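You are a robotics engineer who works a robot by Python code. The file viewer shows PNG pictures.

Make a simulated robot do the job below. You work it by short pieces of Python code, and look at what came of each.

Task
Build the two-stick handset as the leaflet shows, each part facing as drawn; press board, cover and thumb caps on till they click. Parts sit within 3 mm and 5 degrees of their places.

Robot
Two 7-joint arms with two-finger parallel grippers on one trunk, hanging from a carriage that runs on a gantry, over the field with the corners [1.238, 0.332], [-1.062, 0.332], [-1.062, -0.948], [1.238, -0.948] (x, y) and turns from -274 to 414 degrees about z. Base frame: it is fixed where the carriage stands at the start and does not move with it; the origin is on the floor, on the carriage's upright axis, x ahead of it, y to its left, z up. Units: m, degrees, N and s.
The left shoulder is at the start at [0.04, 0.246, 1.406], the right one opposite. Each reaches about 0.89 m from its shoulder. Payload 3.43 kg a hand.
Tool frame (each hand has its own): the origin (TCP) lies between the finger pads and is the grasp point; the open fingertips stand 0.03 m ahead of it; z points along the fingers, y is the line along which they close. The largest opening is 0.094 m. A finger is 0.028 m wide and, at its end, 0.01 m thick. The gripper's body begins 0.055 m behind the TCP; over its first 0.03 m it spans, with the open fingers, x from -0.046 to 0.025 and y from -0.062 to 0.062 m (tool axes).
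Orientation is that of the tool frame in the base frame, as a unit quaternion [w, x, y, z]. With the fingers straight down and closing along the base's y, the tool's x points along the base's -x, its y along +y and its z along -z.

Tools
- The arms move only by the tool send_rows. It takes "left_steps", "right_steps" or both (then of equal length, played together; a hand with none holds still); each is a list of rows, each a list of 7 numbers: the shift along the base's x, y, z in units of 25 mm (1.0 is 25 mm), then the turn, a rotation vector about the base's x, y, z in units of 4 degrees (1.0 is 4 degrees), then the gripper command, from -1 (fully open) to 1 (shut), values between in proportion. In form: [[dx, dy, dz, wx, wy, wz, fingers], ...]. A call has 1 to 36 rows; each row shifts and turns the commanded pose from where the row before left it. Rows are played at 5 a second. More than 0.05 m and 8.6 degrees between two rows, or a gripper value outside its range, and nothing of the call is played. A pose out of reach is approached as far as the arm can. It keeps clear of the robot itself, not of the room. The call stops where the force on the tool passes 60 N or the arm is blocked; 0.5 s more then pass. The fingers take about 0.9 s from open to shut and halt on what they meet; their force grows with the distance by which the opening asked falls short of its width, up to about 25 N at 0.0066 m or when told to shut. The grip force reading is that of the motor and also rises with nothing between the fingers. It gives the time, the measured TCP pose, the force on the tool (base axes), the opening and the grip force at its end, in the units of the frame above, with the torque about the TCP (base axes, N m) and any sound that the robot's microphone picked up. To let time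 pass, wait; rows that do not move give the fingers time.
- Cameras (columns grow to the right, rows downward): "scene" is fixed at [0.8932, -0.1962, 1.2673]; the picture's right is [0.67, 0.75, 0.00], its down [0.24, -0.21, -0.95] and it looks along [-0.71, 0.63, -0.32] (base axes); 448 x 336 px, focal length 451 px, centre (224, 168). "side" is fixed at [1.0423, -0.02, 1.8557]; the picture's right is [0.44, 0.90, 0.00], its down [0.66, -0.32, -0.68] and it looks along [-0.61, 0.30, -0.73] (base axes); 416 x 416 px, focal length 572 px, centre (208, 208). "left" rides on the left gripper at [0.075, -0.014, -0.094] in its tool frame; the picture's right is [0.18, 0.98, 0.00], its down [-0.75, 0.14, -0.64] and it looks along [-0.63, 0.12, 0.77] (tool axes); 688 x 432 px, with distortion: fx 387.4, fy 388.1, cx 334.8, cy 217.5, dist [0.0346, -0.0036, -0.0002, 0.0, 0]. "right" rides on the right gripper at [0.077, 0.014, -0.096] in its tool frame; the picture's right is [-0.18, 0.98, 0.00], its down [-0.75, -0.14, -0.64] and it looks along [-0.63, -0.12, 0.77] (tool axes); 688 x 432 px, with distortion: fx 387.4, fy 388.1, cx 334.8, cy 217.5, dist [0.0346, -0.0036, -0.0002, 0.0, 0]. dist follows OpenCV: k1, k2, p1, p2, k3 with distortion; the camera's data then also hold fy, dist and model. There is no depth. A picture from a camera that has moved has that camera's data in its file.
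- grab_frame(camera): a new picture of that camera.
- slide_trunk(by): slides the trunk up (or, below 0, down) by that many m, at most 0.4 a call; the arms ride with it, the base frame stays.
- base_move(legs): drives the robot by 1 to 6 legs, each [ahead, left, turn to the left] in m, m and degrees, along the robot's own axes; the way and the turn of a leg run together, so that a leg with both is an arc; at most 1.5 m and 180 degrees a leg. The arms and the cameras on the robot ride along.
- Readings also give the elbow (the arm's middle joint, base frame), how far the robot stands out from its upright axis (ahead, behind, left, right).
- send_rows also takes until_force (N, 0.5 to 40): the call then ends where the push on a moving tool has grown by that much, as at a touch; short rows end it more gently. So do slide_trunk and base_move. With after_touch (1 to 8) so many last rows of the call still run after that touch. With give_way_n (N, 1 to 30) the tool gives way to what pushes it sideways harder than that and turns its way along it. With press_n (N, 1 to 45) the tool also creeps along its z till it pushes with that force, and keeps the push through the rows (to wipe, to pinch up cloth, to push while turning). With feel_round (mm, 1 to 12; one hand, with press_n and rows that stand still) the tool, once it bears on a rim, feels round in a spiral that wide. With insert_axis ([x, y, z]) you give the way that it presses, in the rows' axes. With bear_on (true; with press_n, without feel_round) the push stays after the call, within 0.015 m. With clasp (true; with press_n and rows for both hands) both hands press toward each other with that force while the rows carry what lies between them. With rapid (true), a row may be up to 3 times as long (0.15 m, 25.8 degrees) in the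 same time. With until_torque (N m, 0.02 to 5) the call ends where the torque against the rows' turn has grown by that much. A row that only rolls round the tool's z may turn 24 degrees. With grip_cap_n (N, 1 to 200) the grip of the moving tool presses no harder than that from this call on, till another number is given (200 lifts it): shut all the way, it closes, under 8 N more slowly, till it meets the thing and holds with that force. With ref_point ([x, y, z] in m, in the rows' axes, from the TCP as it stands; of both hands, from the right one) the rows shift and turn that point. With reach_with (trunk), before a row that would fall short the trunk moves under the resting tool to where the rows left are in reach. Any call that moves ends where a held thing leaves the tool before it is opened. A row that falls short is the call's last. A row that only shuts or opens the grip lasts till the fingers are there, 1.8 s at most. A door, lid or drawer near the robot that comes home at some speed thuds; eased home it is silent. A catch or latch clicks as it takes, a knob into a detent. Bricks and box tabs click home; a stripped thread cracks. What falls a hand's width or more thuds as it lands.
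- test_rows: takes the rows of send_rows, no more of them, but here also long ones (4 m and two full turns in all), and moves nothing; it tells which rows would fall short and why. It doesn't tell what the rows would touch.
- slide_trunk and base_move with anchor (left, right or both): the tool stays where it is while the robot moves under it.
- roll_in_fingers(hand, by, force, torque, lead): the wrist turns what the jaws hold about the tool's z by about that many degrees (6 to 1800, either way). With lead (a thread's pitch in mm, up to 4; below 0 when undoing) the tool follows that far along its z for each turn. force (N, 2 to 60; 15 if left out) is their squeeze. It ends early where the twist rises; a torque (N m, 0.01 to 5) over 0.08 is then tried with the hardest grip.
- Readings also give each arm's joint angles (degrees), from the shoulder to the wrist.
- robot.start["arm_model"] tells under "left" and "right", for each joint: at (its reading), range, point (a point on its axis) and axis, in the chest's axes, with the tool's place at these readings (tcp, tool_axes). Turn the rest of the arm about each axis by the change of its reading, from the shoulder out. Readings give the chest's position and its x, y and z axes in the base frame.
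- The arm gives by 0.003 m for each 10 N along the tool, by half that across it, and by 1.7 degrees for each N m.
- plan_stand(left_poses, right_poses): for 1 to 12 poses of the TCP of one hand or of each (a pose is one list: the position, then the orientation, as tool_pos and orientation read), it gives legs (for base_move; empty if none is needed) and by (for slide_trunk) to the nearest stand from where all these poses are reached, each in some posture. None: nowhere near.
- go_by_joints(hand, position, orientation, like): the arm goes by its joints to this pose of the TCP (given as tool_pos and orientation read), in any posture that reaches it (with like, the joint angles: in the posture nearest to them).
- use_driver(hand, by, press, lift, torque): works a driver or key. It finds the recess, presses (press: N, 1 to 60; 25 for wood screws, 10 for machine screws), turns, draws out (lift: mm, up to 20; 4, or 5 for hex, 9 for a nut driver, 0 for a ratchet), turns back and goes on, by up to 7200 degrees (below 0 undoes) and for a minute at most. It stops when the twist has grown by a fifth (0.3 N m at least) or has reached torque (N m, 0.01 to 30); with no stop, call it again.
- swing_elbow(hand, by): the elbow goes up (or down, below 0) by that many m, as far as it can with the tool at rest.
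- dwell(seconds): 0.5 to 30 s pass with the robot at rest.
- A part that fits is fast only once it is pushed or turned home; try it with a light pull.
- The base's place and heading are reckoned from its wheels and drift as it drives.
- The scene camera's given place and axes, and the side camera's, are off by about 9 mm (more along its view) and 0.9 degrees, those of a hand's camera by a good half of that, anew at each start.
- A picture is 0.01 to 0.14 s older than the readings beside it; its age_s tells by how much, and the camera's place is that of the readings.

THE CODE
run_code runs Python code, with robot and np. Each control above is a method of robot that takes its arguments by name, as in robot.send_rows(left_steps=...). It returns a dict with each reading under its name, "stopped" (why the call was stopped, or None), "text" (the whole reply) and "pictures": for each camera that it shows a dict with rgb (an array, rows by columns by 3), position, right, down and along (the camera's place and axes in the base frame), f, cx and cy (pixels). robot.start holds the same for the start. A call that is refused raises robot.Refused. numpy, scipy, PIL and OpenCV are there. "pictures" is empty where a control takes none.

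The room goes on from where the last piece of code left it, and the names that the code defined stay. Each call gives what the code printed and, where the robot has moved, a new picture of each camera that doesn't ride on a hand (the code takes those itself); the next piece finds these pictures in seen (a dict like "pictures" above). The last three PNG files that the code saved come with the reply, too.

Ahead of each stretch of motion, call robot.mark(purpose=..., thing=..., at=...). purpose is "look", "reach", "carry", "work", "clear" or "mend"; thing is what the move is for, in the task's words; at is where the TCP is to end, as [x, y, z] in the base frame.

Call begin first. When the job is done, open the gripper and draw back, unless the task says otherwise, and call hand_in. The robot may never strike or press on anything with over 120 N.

Request:
begin()

```text
The code runs in /workdir/runs/start0.
t: 0.0
left_tool_pos: [0.3862, 0.413, 1.1449]
left_orientation: [0.0, 0.0, 1.0, -0.001]
left_contact_force: [-1.1, 0.1, -0.5]
left_moment: [0.0, -0.02, -0.01]
left_opening: 0.0941
left_gripper_force: 0.1
left_joint angles: [-31.4, 121.1, 14.3, 119.9, -59.1, 12.7, 136.0]
left_elbow: [0.1623, 0.5309, 1.5426]
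right_tool_pos: [0.4576, 0.0765, 1.1399]
right_orientation: [0.0, 0.001, 1.0, 0.0]
right_contact_force: [0.2, -0.3, 0.4]
right_moment: [0.0, -0.02, -0.02]
right_opening: 0.0942
right_gripper_force: 0.0
right_joint angles: [117.2, -9.8, -125.2, 87.3, -50.9, 28.5, -171.4]
right_elbow: [0.343, -0.1645, 1.5399]
trunk travel left (down, up): [-0.719, 0.062]
robot x, y, heading: [-0.0002, -0.002, -0.1]
stands out: [0.503, 0.094, 0.617, 0.312]
chest position: [-0.0004, -0.0009, 1.4072]
chest axes: [[1.0, 0.0, 0.0], [0.0, 1.0, 0.0], [0.0, 0.0, 1.0]]
at 0 s; pictures: scene, side
```

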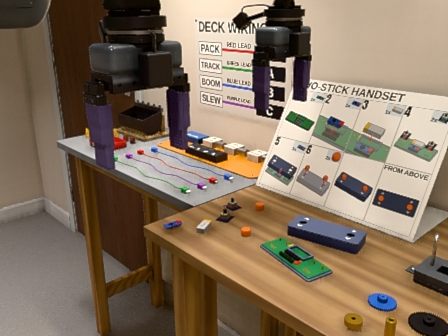

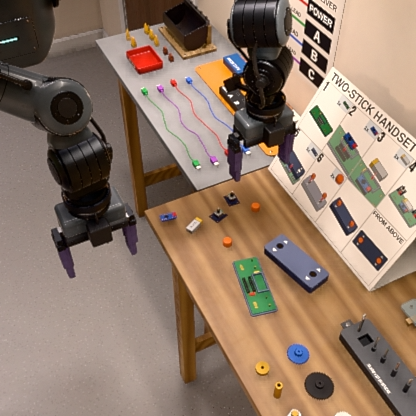

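```python
from PIL import Image
import cv2, json
def save(p,name,scale=1,crop=None):
    a=p['rgb'] if isinstance(p,dict) else p
    im=Image.fromarray(np.asarray(a).astype('uint8'))
    if crop: im=im.crop(crop)
    if scale!=1: im=im.resize((int(im.width*scale),int(im.height*scale)),Image.LANCZOS)
    im.save(name)
print(robot.start.keys())
P={}
for c in ['scene','side','left','right']:
    r=robot.grab_frame(camera=c)
    P[c]=r['pictures'][c]
    print(c,{k:v for k,v in P[c].items() if k!='rgb'})
save(P['left'],'left.png',2);save(P['scene'],'scene.png',3);save(P['side'],'side.png',3)
print(robot.start['arm_model'])
```

```text
dict_keys(['stopped', 'text', 't', 'left_tool_pos', 'left_orientation', 'left_contact_force', 'left_moment', 'left_opening', 'left_gripper_force', 'left_joint angles', 'left_elbow', 'right_tool_pos', 'right_orientation', 'right_contact_force', 'right_moment', 'right_opening', 'right_gripper_force', 'right_joint angles', 'right_elbow', 'trunk travel left (down, up)', 'robot x, y, heading', 'stands out', 'chest position', 'chest axes', 'pictures', 'arm_model'])
scene {'position': array([ 0.8932, -0.1962,  1.2673]), 'right': array([0.6664, 0.7456, 0.    ]), 'down': array([ 0.2406, -0.215 , -0.9465]), 'along': array([-0.7057,  0.6308, -0.3226]), 'f': 450.9, 'cx': 224.0, 'cy': 168.0, 'age_s': 0.122}
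side {'position': array([ 1.0423, -0.02  ,  1.8557]), 'right': array([0.4423, 0.8969, 0.    ]), 'down': array([ 0.6573, -0.3242, -0.6803]), 'along': array([-0.6101,  0.3009, -0.7329]), 'f': 571.5, 'cx': 208.0, 'cy': 208.0, 'age_s': 0.111}
left {'position': array([0.3119, 0.3989, 1.2369]), 'right': array([-1.841e-01,  9.829e-01,  9.000e-04]), 'down': array([0.7534, 0.1405, 0.6424]), 'along': array([ 0.6313,  0.1189, -0.7664]), 'f': 387.4, 'cx': 334.8, 'cy': 217.5, 'fy': 388.1, 'dist': array([ 0.0346, -0.0036, -0.0002,  0.    ,  0.    ]), 'model': 'radial', 'age_s': 0.02}
right {'position': array([0.3798, 0.0914, 1.236 ]), 'right': array([1.840e-01, 9.829e-01, 8.000e-04]), 'down': array([ 0.7539, -0.1416,  0.6416]), 'along': array([ 0.6307, -0.1175, -0.767 ]), 'f': 387.4, 'cx': 334.8, 'cy': 217.5, 'fy': 388.1, 'dist': array([ 0.0346, -0.0036, -0.0002,  0.    ,  0.    ]), 'model': 'radial', 'age_s': 0.015}
{'left': {'at': [-31.42, 121.12, 14.32, 119.94, -59.09, 12.72, 135.96], 'range': [[-66.0, 170.0], [-23.0, 147.0], [-147.0, 147.0], [2.0, 144.0], [-84.0, 84.0], [-115.0, 115.0], [-172.0, 172.0]], 'point': [[0.04, 0.1732, 0.0], [0.04, 0.2462, 0.0], [0.0674, 0.3332, 0.0448], [0.1606, 0.5322, 0.1393], [0.3743, 0.4011, 0.0044], [0.3867, 0.4131, -0.0719], [0.3867, 0.4131, -0.1269]], 'axis': [[0.0, -1.0, 0.0], [0.8534, 0.0, -0.5212], [-0.2694, -0.8561, -0.441], [-0.2212, 0.5007, -0.8369], [-0.7013, -0.678, -0.2203], [-0.6951, 0.7189, 0.0], [0.0, 0.0, 1.0]], 'slides': [False, False, False, False, False, False, False], 'tcp': [0.3867, 0.4131, -0.2619], 'tool_axes': [[-1.0, 0.0, 0.0], [0.0, 1.0, 0.0], [0.0, 0.0, -1.0]]}, 'right': {'at': [117.21, -9.81, -125.19, 87.28, -50.9, 28.51, -171.37], 'range': [[-66.0, 170.0], [-23.0, 147.0], [-147.0, 147.0], [2.0, 144.0], [-84.0, 84.0], [-115.0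, 115.0], [-172.0, 172.0]], 'point': [[0.04, -0.1732, 0.0], [0.04, -0.2462, 0.0], [0.1291, -0.2289, 0.0458], [0.3413, -0.1633, 0.1346], [0.4197, 0.0708, -0.0073], [0.4566, 0.0764, -0.0759], [0.4566, 0.0764, -0.1309]], 'axis': [[0.0, -1.0, 0.0], [0.4572, 0.0, -0.8894], [0.8764, 0.1703, 0.4505], [-0.461, 0.5678, 0.682], [0.8687, 0.1319, 0.4774], [-0.1502, 0.9887, 0.0], [0.0001, 0.0, -1.0]], 'slides': [False, False, False, False, False, False, False], 'tcp': [0.4566, 0.0764, -0.2659], 'tool_axes': [[-1.0, -0.0002, -0.0001], [-0.0002, 1.0, 0.0], [0.0001, 0.0, -1.0]]}}
at 0 s; pictures: left.png, scene.png, side.png
```

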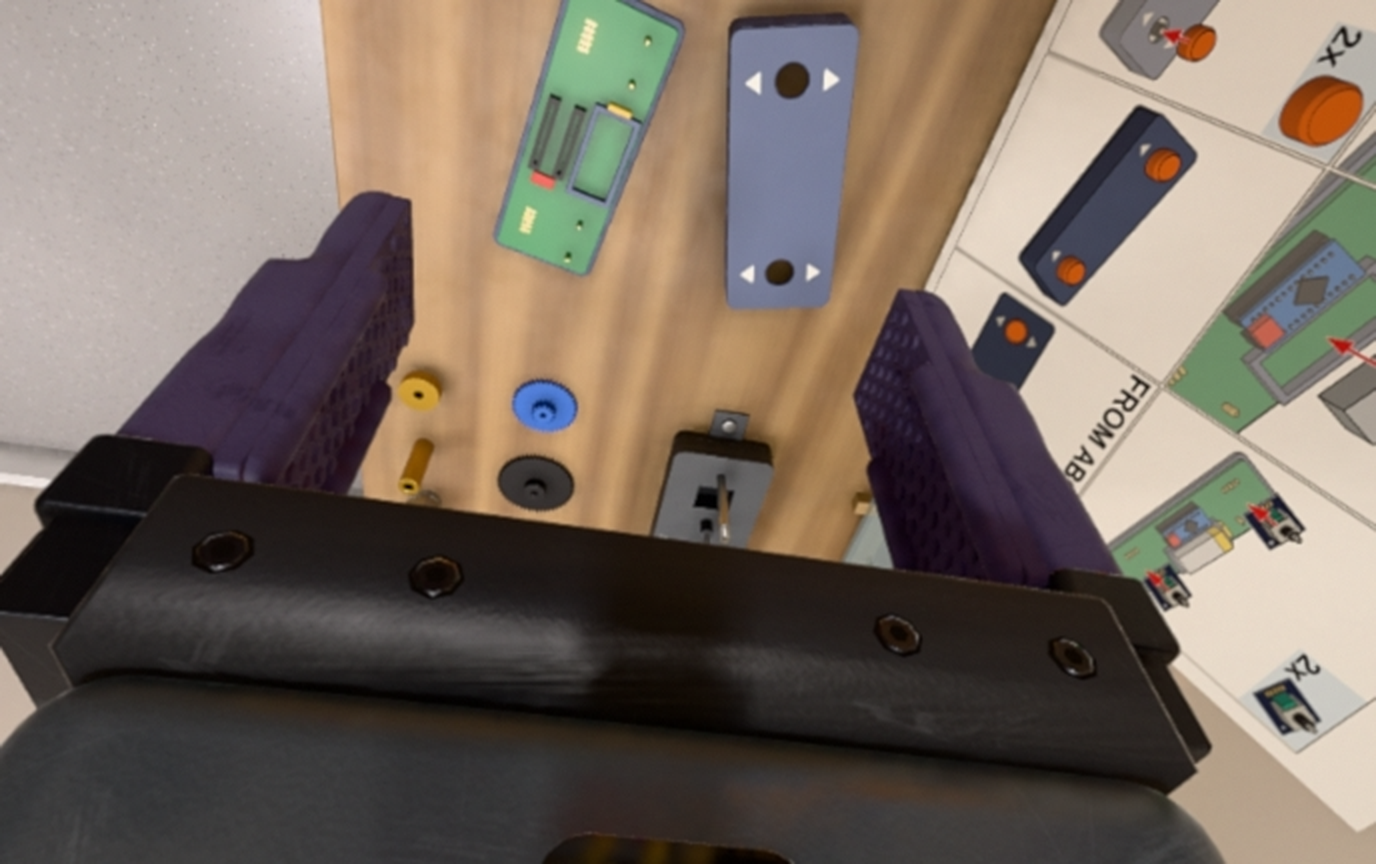

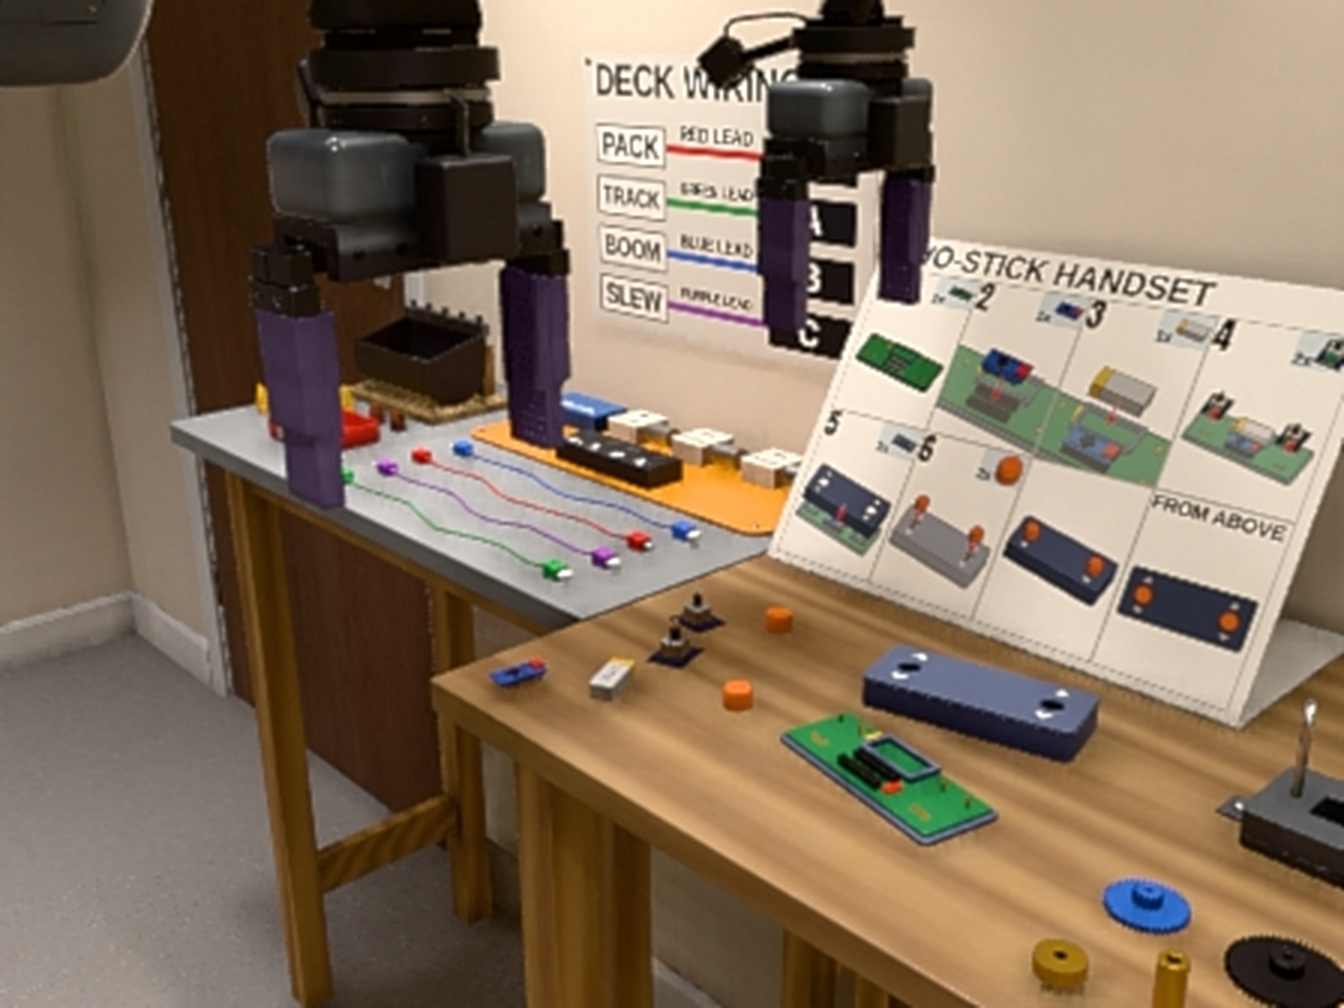

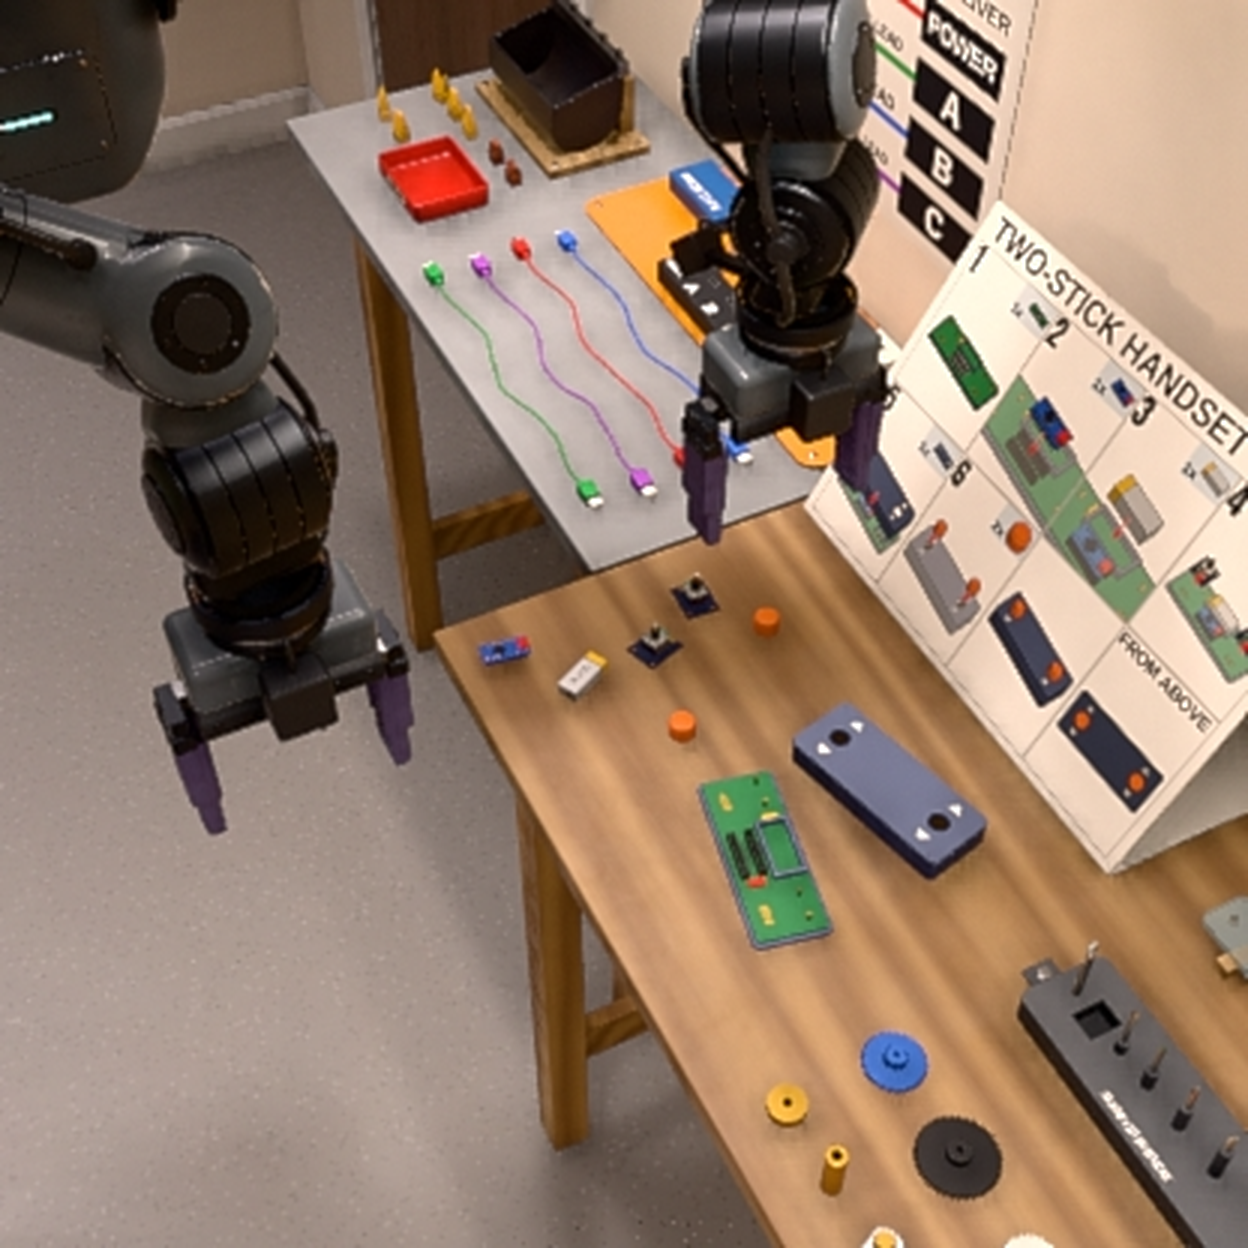

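```python
def grab(c,n=6):
    ps=[robot.grab_frame(camera=c)['pictures'][c] for _ in range(n)]
    p=dict(ps[-1]); p['rgb']=np.mean([q['rgb'].astype(float) for q in ps],0).round().astype('uint8')
    return p
for c in ['scene','side','left','right']: P[c]=grab(c,10)
P0=dict(P)
save(P['scene'],'a.png',7,(255,70,448,245))
save(P['side'],'b.png',7,(265,65,416,295))
save(P['left'],'c.png',3,(440,0,688,432))
```

```text
at 0 s; pictures: a.png, b.png, c.png
```

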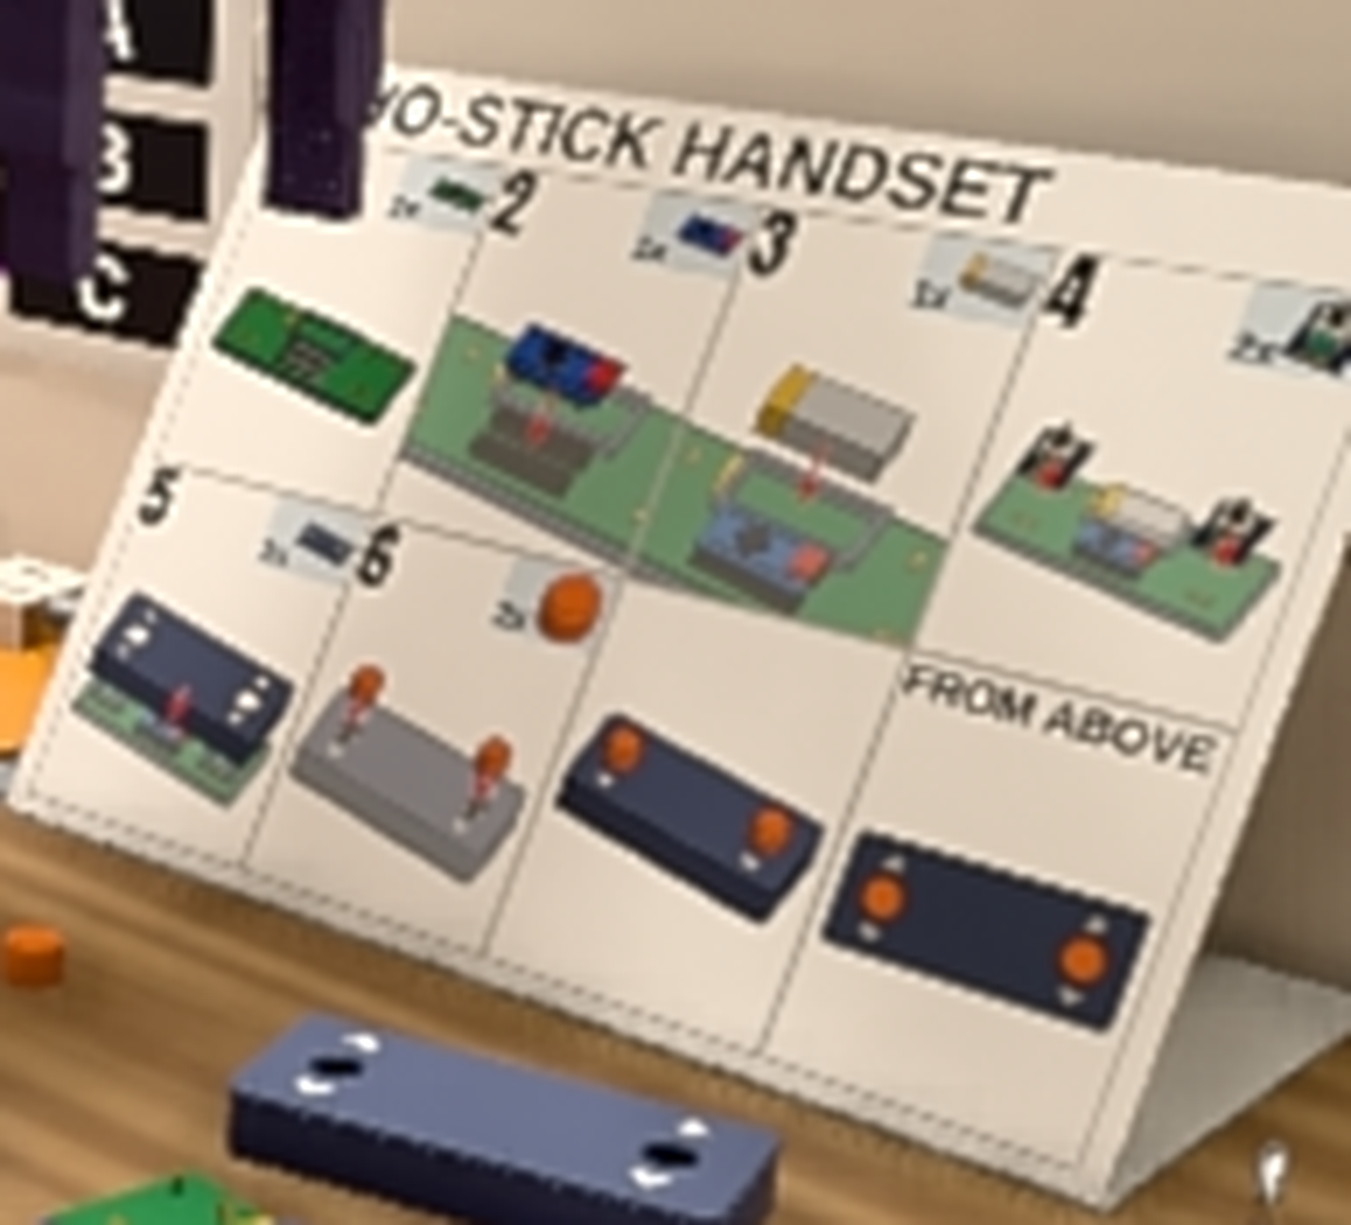

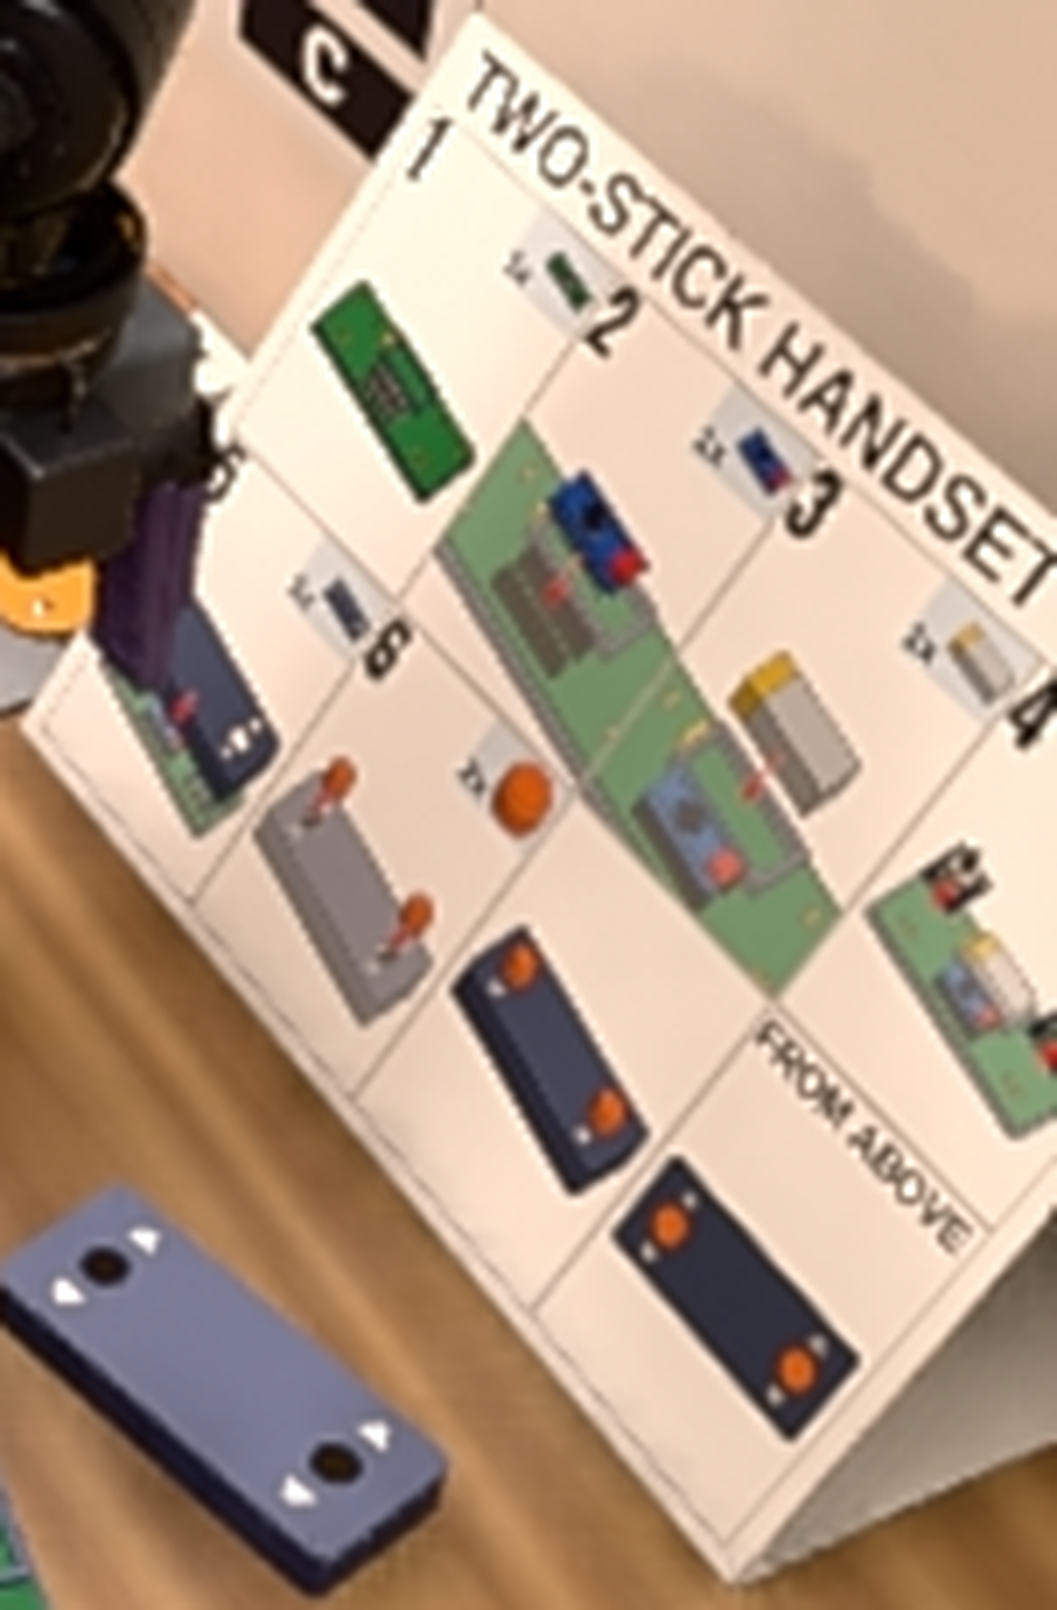

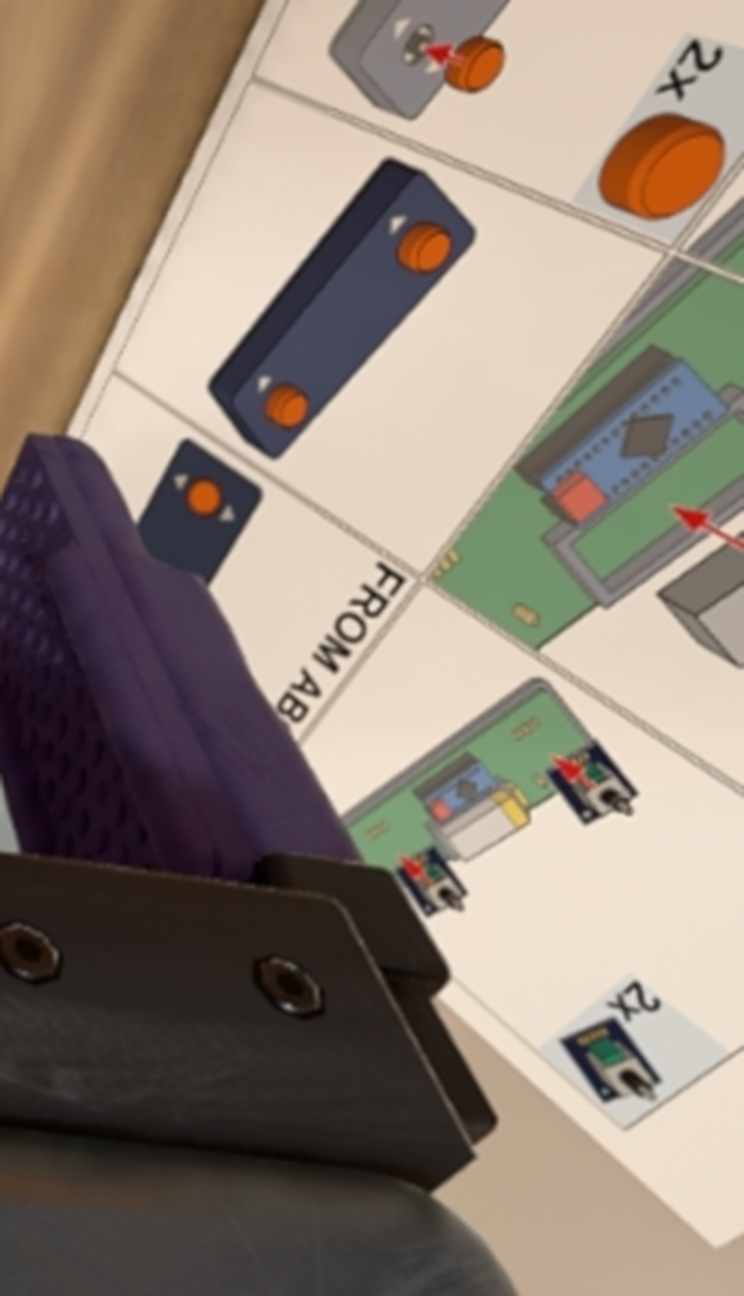

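```python
def K(p): return np.array([[p['f'],0,p['cx']],[0,p.get('fy',p['f']),p['cy']],[0,0,1.]])
def Rc(p):
    R=np.array([p['right'],p['down'],p['along']],float).T
    u,s,vt=np.linalg.svd(R); return u@vt
def D(p): return np.array(p.get('dist',np.zeros(5)),float)
def proj(p,X):
    X=np.atleast_2d(np.array(X,float)); c=(X-p['position'])@Rc(p)
    x=c[:,0]/c[:,2]; y=c[:,1]/c[:,2]; k1,k2,p1,p2,k3=D(p); r2=x*x+y*y
    f=1+k1*r2+k2*r2*r2+k3*r2**3
    xd=x*f+2*p1*x*y+p2*(r2+2*x*x); yd=y*f+p1*(r2+2*y*y)+2*p2*x*y
    k=K(p); return np.stack([k[0,0]*xd+k[0,2],k[1,1]*yd+k[1,2]],1)
def ray(p,uv):
    n=cv2.undistortPoints(np.array(uv,float).reshape(-1,1,2),K(p),D(p)).reshape(-1,2)
    d=np.c_[n,np.ones(len(n))]@Rc(p).T
    return d/np.linalg.norm(d,axis=1,keepdims=True)
def onz(p,uv,z):
    d=ray(p,uv); t=(z-p['position'][2])/d[:,2]; return p['position']+d*t[:,None]
def tri(obs):
    A=np.zeros((3,3));b=np.zeros(3)
    for p,uv in obs:
        d=ray(p,uv)[0]; M=np.eye(3)-np.outer(d,d); A+=M; b+=M@p['position']
    X=np.linalg.solve(A,b)
    return X,[np.round(proj(p,X)[0]-np.array(uv),1).tolist() for p,uv in obs]
from PIL import ImageDraw
def zoom(p,name,crop,s,step=10,pts=None):
    im=Image.fromarray(p['rgb']).crop(crop); im=im.resize((im.width*s,im.height*s),Image.BICUBIC)
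    d=ImageDraw.Draw(im)
    for u in range((crop[0]+step-1)//step*step,crop[2],step):
        x=(u-crop[0]+.5)*s; d.line([(x,0),(x,8)],fill='yellow'); d.text((x+2,8),str(u),fill='yellow')
    for v in range((crop[1]+step-1)//step*step,crop[3],step):
        y=(v-crop[1]+.5)*s; d.line([(0,y),(8,y)],fill='yellow'); d.text((10,y-5),str(v),fill='yellow')
    if pts is not None:
        for u,v in pts:
            x=(u-crop[0]+.5)*s;y=(v-crop[1]+.5)*s
            d.line([(x-4,y),(x+4,y)],fill='cyan');d.line([(x,y-4),(x,y+4)],fill='cyan')
    im.save(name)
np.set_printoptions(precision=4,suppress=True,linewidth=160)
zoom(P['scene'],'a.png',(140,185,375,290),6)
zoom(P['side'],'b.png',(140,180,340,325),7)
zoom(P['left'],'c.png',(230,0,450,170),6)
```

```text
at 0 s; pictures: a.png, b.png, c.png
```

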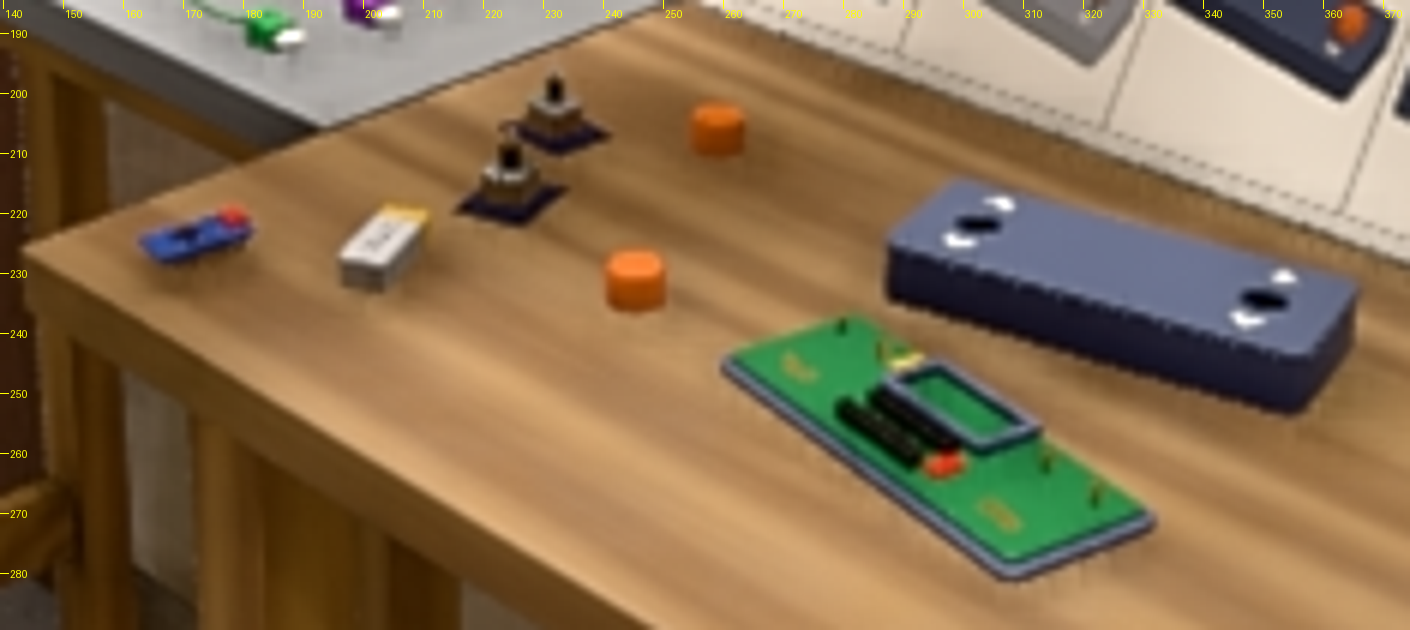

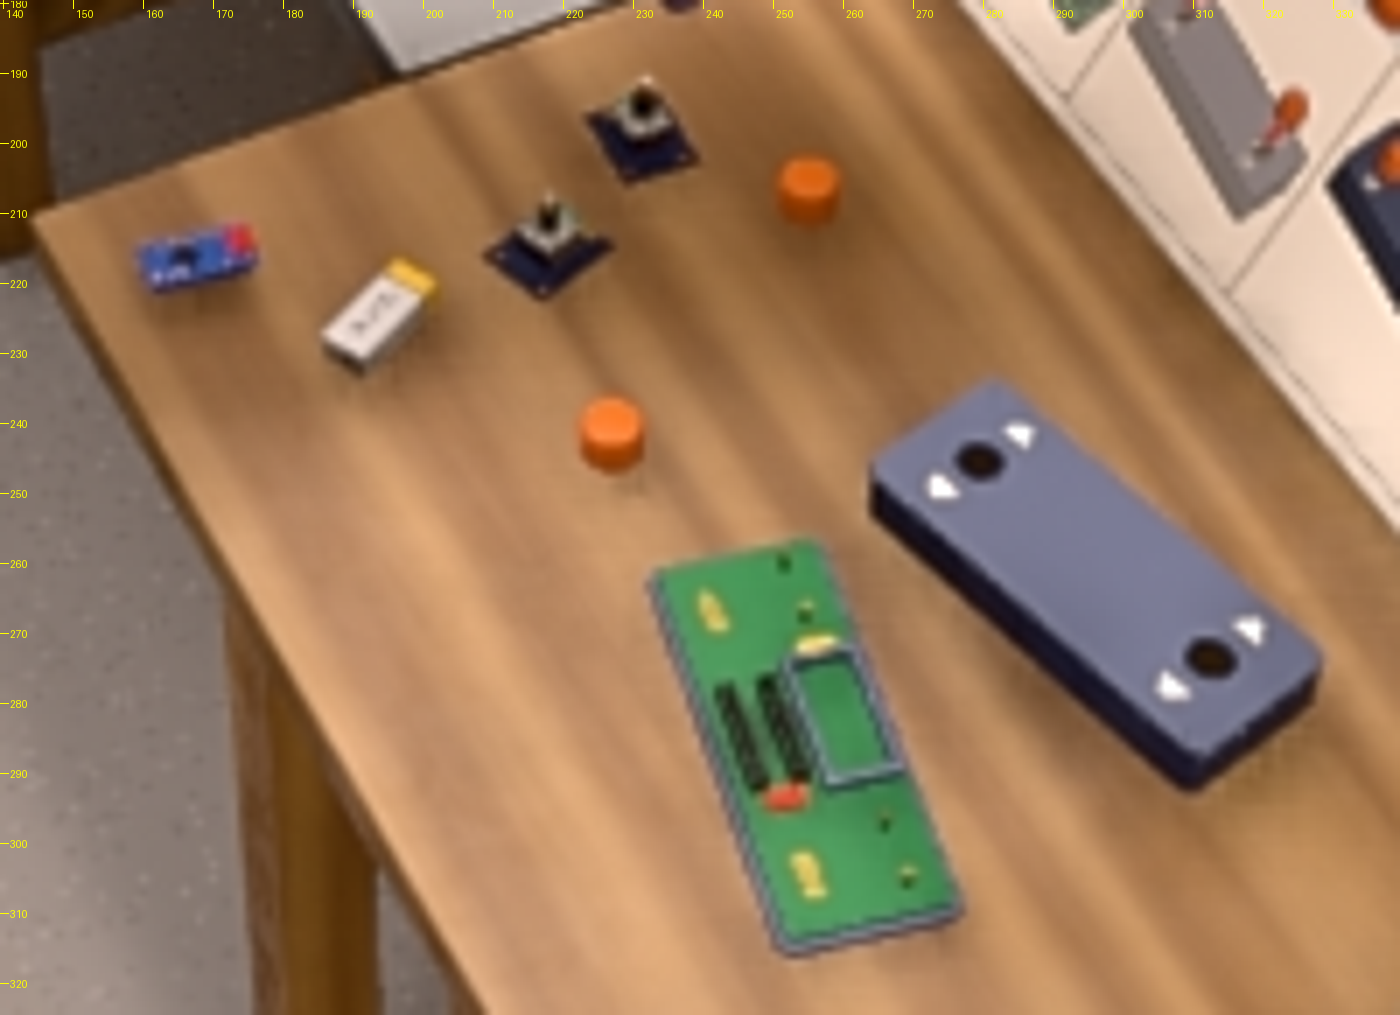

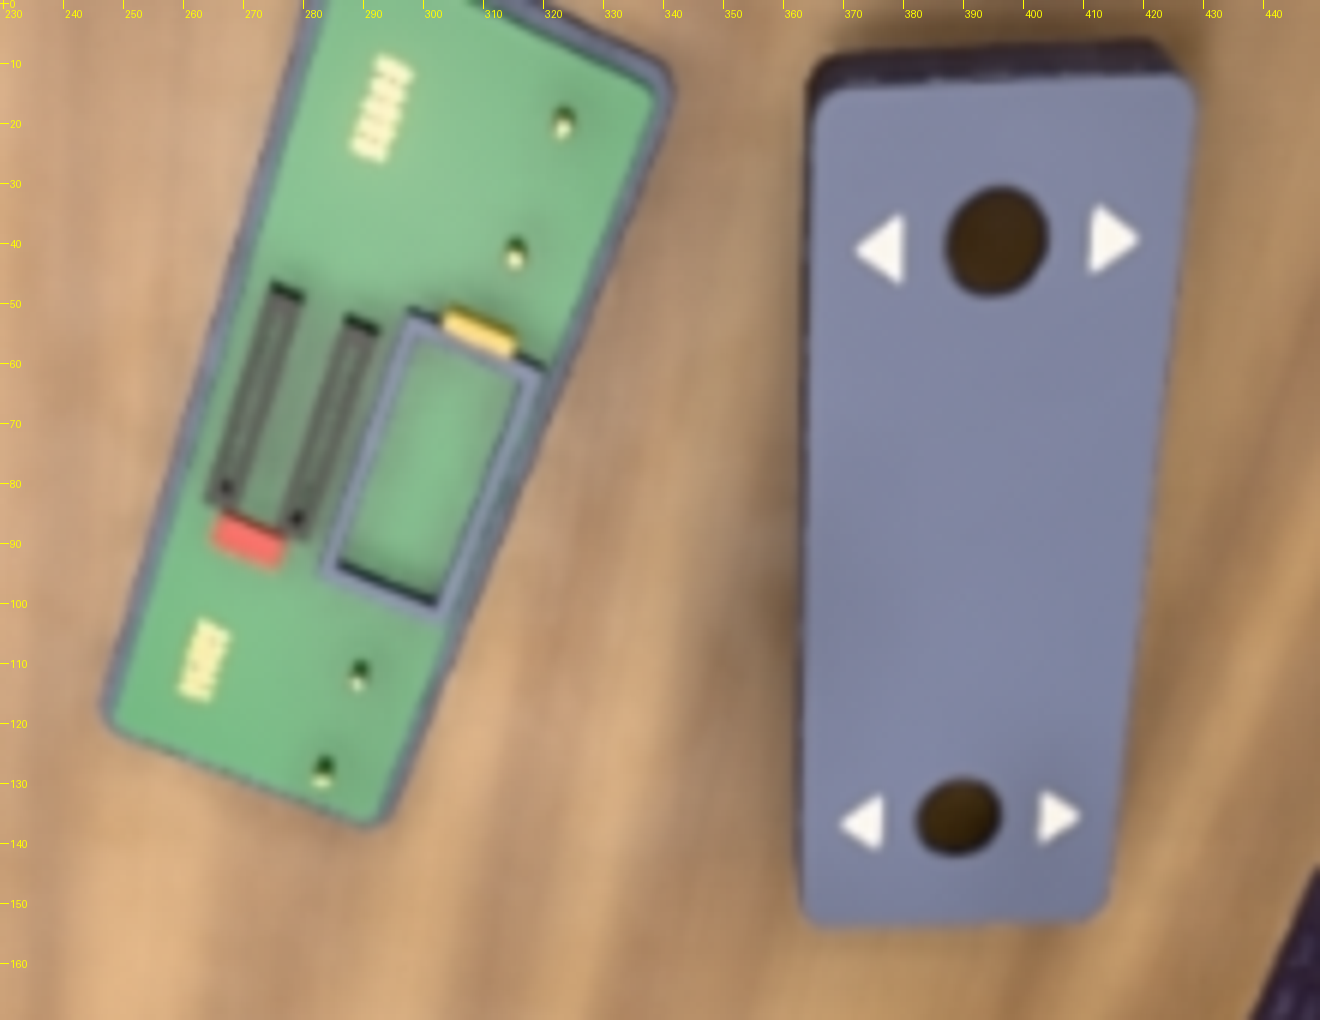

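```python
def uz(x,y,crop,s): return (x/s+crop[0]-.5,y/s+crop[1]-.5)
A=lambda x,y:(P0['scene'],uz(x,y,(140,185),6))
B=lambda x,y:(P0['side'],uz(x,y,(140,180),7))
C=lambda x,y:(P0['left'],uz(x,y,(230,0),6))
F={'hole1':[A(978,224),B(980,461),C(997,241)],
'hole2':[A(1264,300),B(1211,658),C(958,817)],
'pad1':[A(798,367),B(711,611),C(381,108)],
'pad2':[A(1000,515),B(808,875),C(204,660)],
'red':[A(945,463),B(786,796),C(249,541)],
'yel':[A(905,358),B(817,643),C(480,335)],
'cap1':[A(635,263),B(611,421)],
'cap2':[A(718,115),B(809,176)],
'st1':[A(511,143),B(549,200)],
'st2':[A(555,75),B(645,83)],
'batt':[A(383,240),B(376,310)],
'battyel':[A(405,213),B(412,276)],
'mcured':[A(232,215),B(239,238)],
'mcuchip':[A(186,236),B(184,257)],
'corner':[A(22,248),B(32,218)],
'bluegear':[(P0['scene'],(1147/3,890/3)),(P0['side'],(896/3,1055/3)),(P0['left'],(543/2,412/2))],
'yelgear':[(P0['scene'],(1060/3,957/3)),(P0['side'],(787/3,1102/3)),(P0['left'],(418/2,394/2))],
'leafBR':[(P0['scene'],(1238/3,727/3)),(P0['side'],(1110/3,872/3))],
'leafBL':[(P0['scene'],(768/3,555/3)),(P0['side'],(804/3,507/3))],
}
for k,v in F.items(): print(k,*tri(v))
save(P['right'],'a.png',2)
```

```text
hole1 [0.3964 0.4681 0.8783] [[4.2, -0.5], [-2.4, -0.0], [-0.3, -4.8]]
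hole2 [0.4895 0.4913 0.8763] [[3.8, 0.3], [-3.3, -0.7], [1.8, -0.8]]
pad1 [0.3997 0.3754 0.8594] [[3.7, -0.1], [-0.7, -0.2], [-3.5, -6.0]]
pad2 [0.4932 0.3563 0.8561] [[3.7, 0.6], [-1.2, -1.1], [-2.0, -2.8]]
red [0.4686 0.3623 0.86  ] [[3.8, 0.3], [-1.1, -0.9], [-2.4, -3.5]]
yel [0.427  0.3951 0.8659] [[4.2, 0.1], [-1.5, -0.7], [-2.3, -4.6]]
cap1 [0.3155 0.3823 0.8596] [[1.8, 0.8], [-1.4, -1.0]]
cap2 [0.2479 0.4932 0.8593] [[1.9, 0.8], [-1.6, -1.1]]
st1 [0.227  0.4052 0.8676] [[1.4, 0.6], [-1.2, -0.7]]
st2 [0.1924 0.4596 0.8682] [[1.5, 0.6], [-1.3, -0.8]]
batt [0.2365 0.3366 0.8549] [[1.1, 0.5], [-0.9, -0.5]]
battyel [0.2296 0.3527 0.8574] [[1.3, 0.5], [-1.1, -0.6]]
mcured [0.1876 0.3083 0.8561] [[1.1, 0.4], [-1.0, -0.5]]
mcuchip [0.1859 0.2892 0.8537] [[0.9, 0.3], [-0.8, -0.4]]
corner [0.1376 0.2526 0.8435] [[0.9, 0.3], [-0.7, -0.3]]
bluegear [0.6214 0.3778 0.8572] [[3.9, 2.4], [-2.7, -2.5], [0.7, 0.5]]
yelgear [0.6205 0.3    0.8566] [[3.7, 2.0], [-1.5, -2.2], [-0.7, -0.6]]
leafBR [0.5628 0.5951 0.8487] [[3.6, 1.9], [-2.4, -2.5]]
leafBL [0.1456 0.5889 0.8506] [[2.0, 0.8], [-1.8, -1.2]]
at 0 s; pictures: a.png
```

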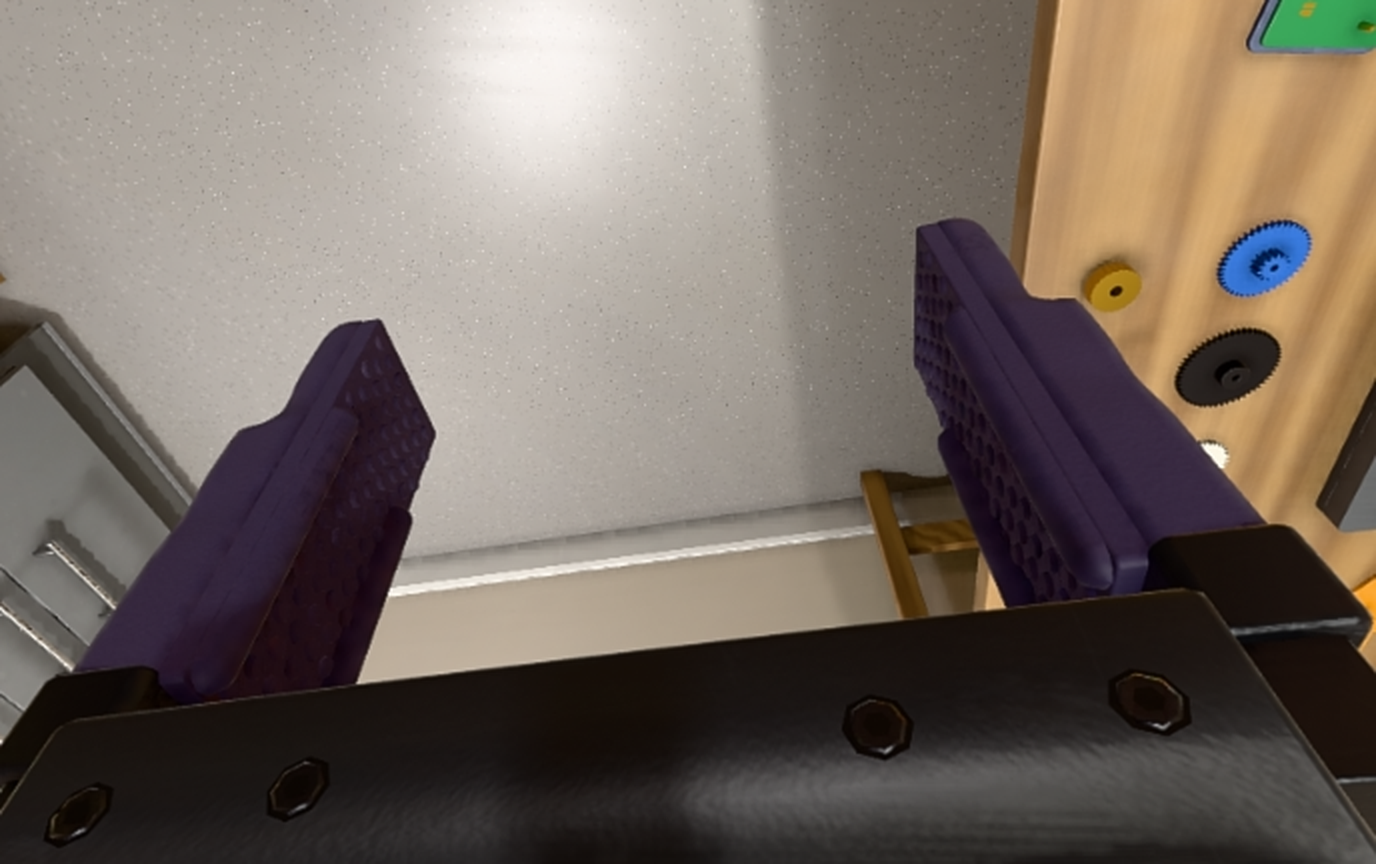

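```python
from scipy.spatial.transform import Rotation as Rot
from scipy.optimize import least_squares
R0=np.diag([-1.,1,-1])
def Rz(a): return Rot.from_euler('z',a,degrees=True).as_matrix()
def Ryaw(psi): return Rz(psi)@R0
def q2R(q): return Rot.from_quat([q[1],q[2],q[3],q[0]]).as_matrix()
def R2q(R): 
    q=Rot.from_matrix(R).as_quat(); return [q[3],q[0],q[1],q[2]]
def ortho(p,c,z,half,res,ang=0,name=None,grid=None):
    hx,hy=(half,half) if np.isscalar(half) else half
    nx,ny=int(round(2*hx/res)),int(round(2*hy/res))
    a,b=np.meshgrid((np.arange(nx)+.5)*res-hx,hy-(np.arange(ny)+.5)*res)
    ca,sa=np.cos(np.radians(ang)),np.sin(np.radians(ang))
    X=np.stack([c[0]+a*ca-b*sa,c[1]+a*sa+b*ca,np.full_like(a,z)],-1).reshape(-1,3)
    uv=proj(p,X).reshape(ny,nx,2).astype('float32')
    im=Image.fromarray(cv2.remap(p['rgb'],uv[...,0],uv[...,1],cv2.INTER_CUBIC))
    if grid:
        d=ImageDraw.Draw(im)
        for k in range(-int(hx/grid),int(hx/grid)+1):
            x=(k*grid+hx)/res; d.line([(x,0),(x,8)],fill='yellow'); d.text((x+2,8),'%g'%round(k*grid*1000,1),fill='yellow')
        for k in range(-int(hy/grid),int(hy/grid)+1):
            y=(hy-k*grid)/res; d.line([(0,y),(8,y)],fill='yellow'); d.text((10,y-5),'%g'%round(k*grid*1000,1),fill='yellow')
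    if name: im.save(name)
    return im
ortho(P0['side'],(0.25,0.39),0.852,0.13,0.00025,0,'a.png',0.02)
def pose(p,psi): return list(map(float,p))+list(map(float,R2q(Ryaw(psi))))
tests={'mcu85':((.186,.295,.882),85),'mcu-95':((.186,.295,.882),-95),'base-11':((.45,.37,.89),-11.5),'base78':((.45,.37,.89),78.5),'base-101':((.45,.37,.89),-101.5),'base168':((.45,.37,.89),168.5),
'bat23':((.236,.336,.882),23),'bat-67':((.236,.336,.882),-67),'st1-50':((.227,.405,.885),-50),'st1 130':((.227,.405,.885),130),'st2 0':((.192,.46,.885),0),'st2 180':((.192,.46,.885),179),'cover':((.443,.48,.89),14)}
S=robot.start
p0=np.array(S['left_tool_pos'])
for k,(p,psi) in tests.items():
    r=robot.test_rows(left_steps=[list((np.array(p)-p0)/.025)+[0,0,psi/4,-1]])
    print(k,r['text'])
print(robot.plan_stand(left_poses=[pose(*v) for k,v in tests.items()][:12])['text'])
```

```text
mcu85 left hand would fall short: row 1 (row 1: joint 1, 7 at its end (1 is at the shoulder); short by 0.211 m and 51.0 degrees; another posture of the arm reaches the last pose; with reach_with the robot looks for a place from which the rows are in reach)
mcu-95 left hand would fall short: row 1 (row 1: joint 1, 2 at its end (1 is at the shoulder); short by 0.106 m and 29.0 degrees; another posture of the arm reaches the last pose; with reach_with the robot looks for a place from which the rows are in reach)
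base-11 left hand would fall short: row 1 (row 1: joint 1, 2 at its end (1 is at the shoulder); short by 0.08 m and 3.0 degrees; another posture of the arm reaches the last pose; with reach_with the robot looks for a place from which the rows are in reach)
base78 left hand would fall short: row 1 (row 1: joint 1, 7 at its end (1 is at the shoulder); short by 0.137 m and 40.0 degrees; another posture of the arm reaches the last pose; with reach_with the robot looks for a place from which the rows are in reach)
base-101 left hand would fall short: row 1 (row 1: joint 1, 2 at its end (1 is at the shoulder); short by 0.08 m and 30.0 degrees; another posture of the arm reaches the last pose; with reach_with the robot looks for a place from which the rows are in reach)
base168 left hand would fall short: row 1 (row 1: joint 1, 7 at its end (1 is at the shoulder); short by 0.2 m and 127.0 degrees; another posture of the arm reaches the last pose; with reach_with the robot looks for a place from which the rows are in reach)
bat23 left hand would fall short: row 1 (row 1: joint 1 at its end (1 is at the shoulder); short by 0.08 m and 5.0 degrees; another posture of the arm reaches the last pose; with reach_with the robot looks for a place from which the rows are in reach)
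bat-67 left hand would fall short: row 1 (row 1: joint 1, 2 at its end (1 is at the shoulder); short by 0.08 m and 16.0 degrees; another posture of the arm reaches the last pose; with reach_with the robot looks for a place from which the rows are in reach)
st1-50 left hand would fall short: row 1 (row 1: joint 1 at its end (1 is at the shoulder); short by 0.05 m and 8.0 degrees; another posture of the arm reaches the last pose; with reach_with the robot looks for a place from which the rows are in reach)
st1 130 left hand would fall short: row 1 (row 1: joint 1, 7 at its end (1 is at the shoulder); short by 0.203 m and 87.0 degrees; another posture of the arm reaches the last pose; with reach_with the robot looks for a place from which the rows are in reach)
st2 0 every row is in reach
st2 180 left hand would fall short: row 1 (row 1: joint 1, 7 at its end (1 is at the shoulder); short by 0.244 m and 134.0 degrees; another posture of the arm reaches the last pose; with reach_with the robot looks for a place from which the rows are in reach)
cover left hand would fall short: row 1 (row 1: joint 1 at its end (1 is at the shoulder); short by 0.074 m and 3.0 degrees; another posture of the arm reaches the last pose; with reach_with the robot looks for a place from which the rows are in reach)
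legs: []
by: 0.0
at 0 s; pictures: scene, side, a.png
```

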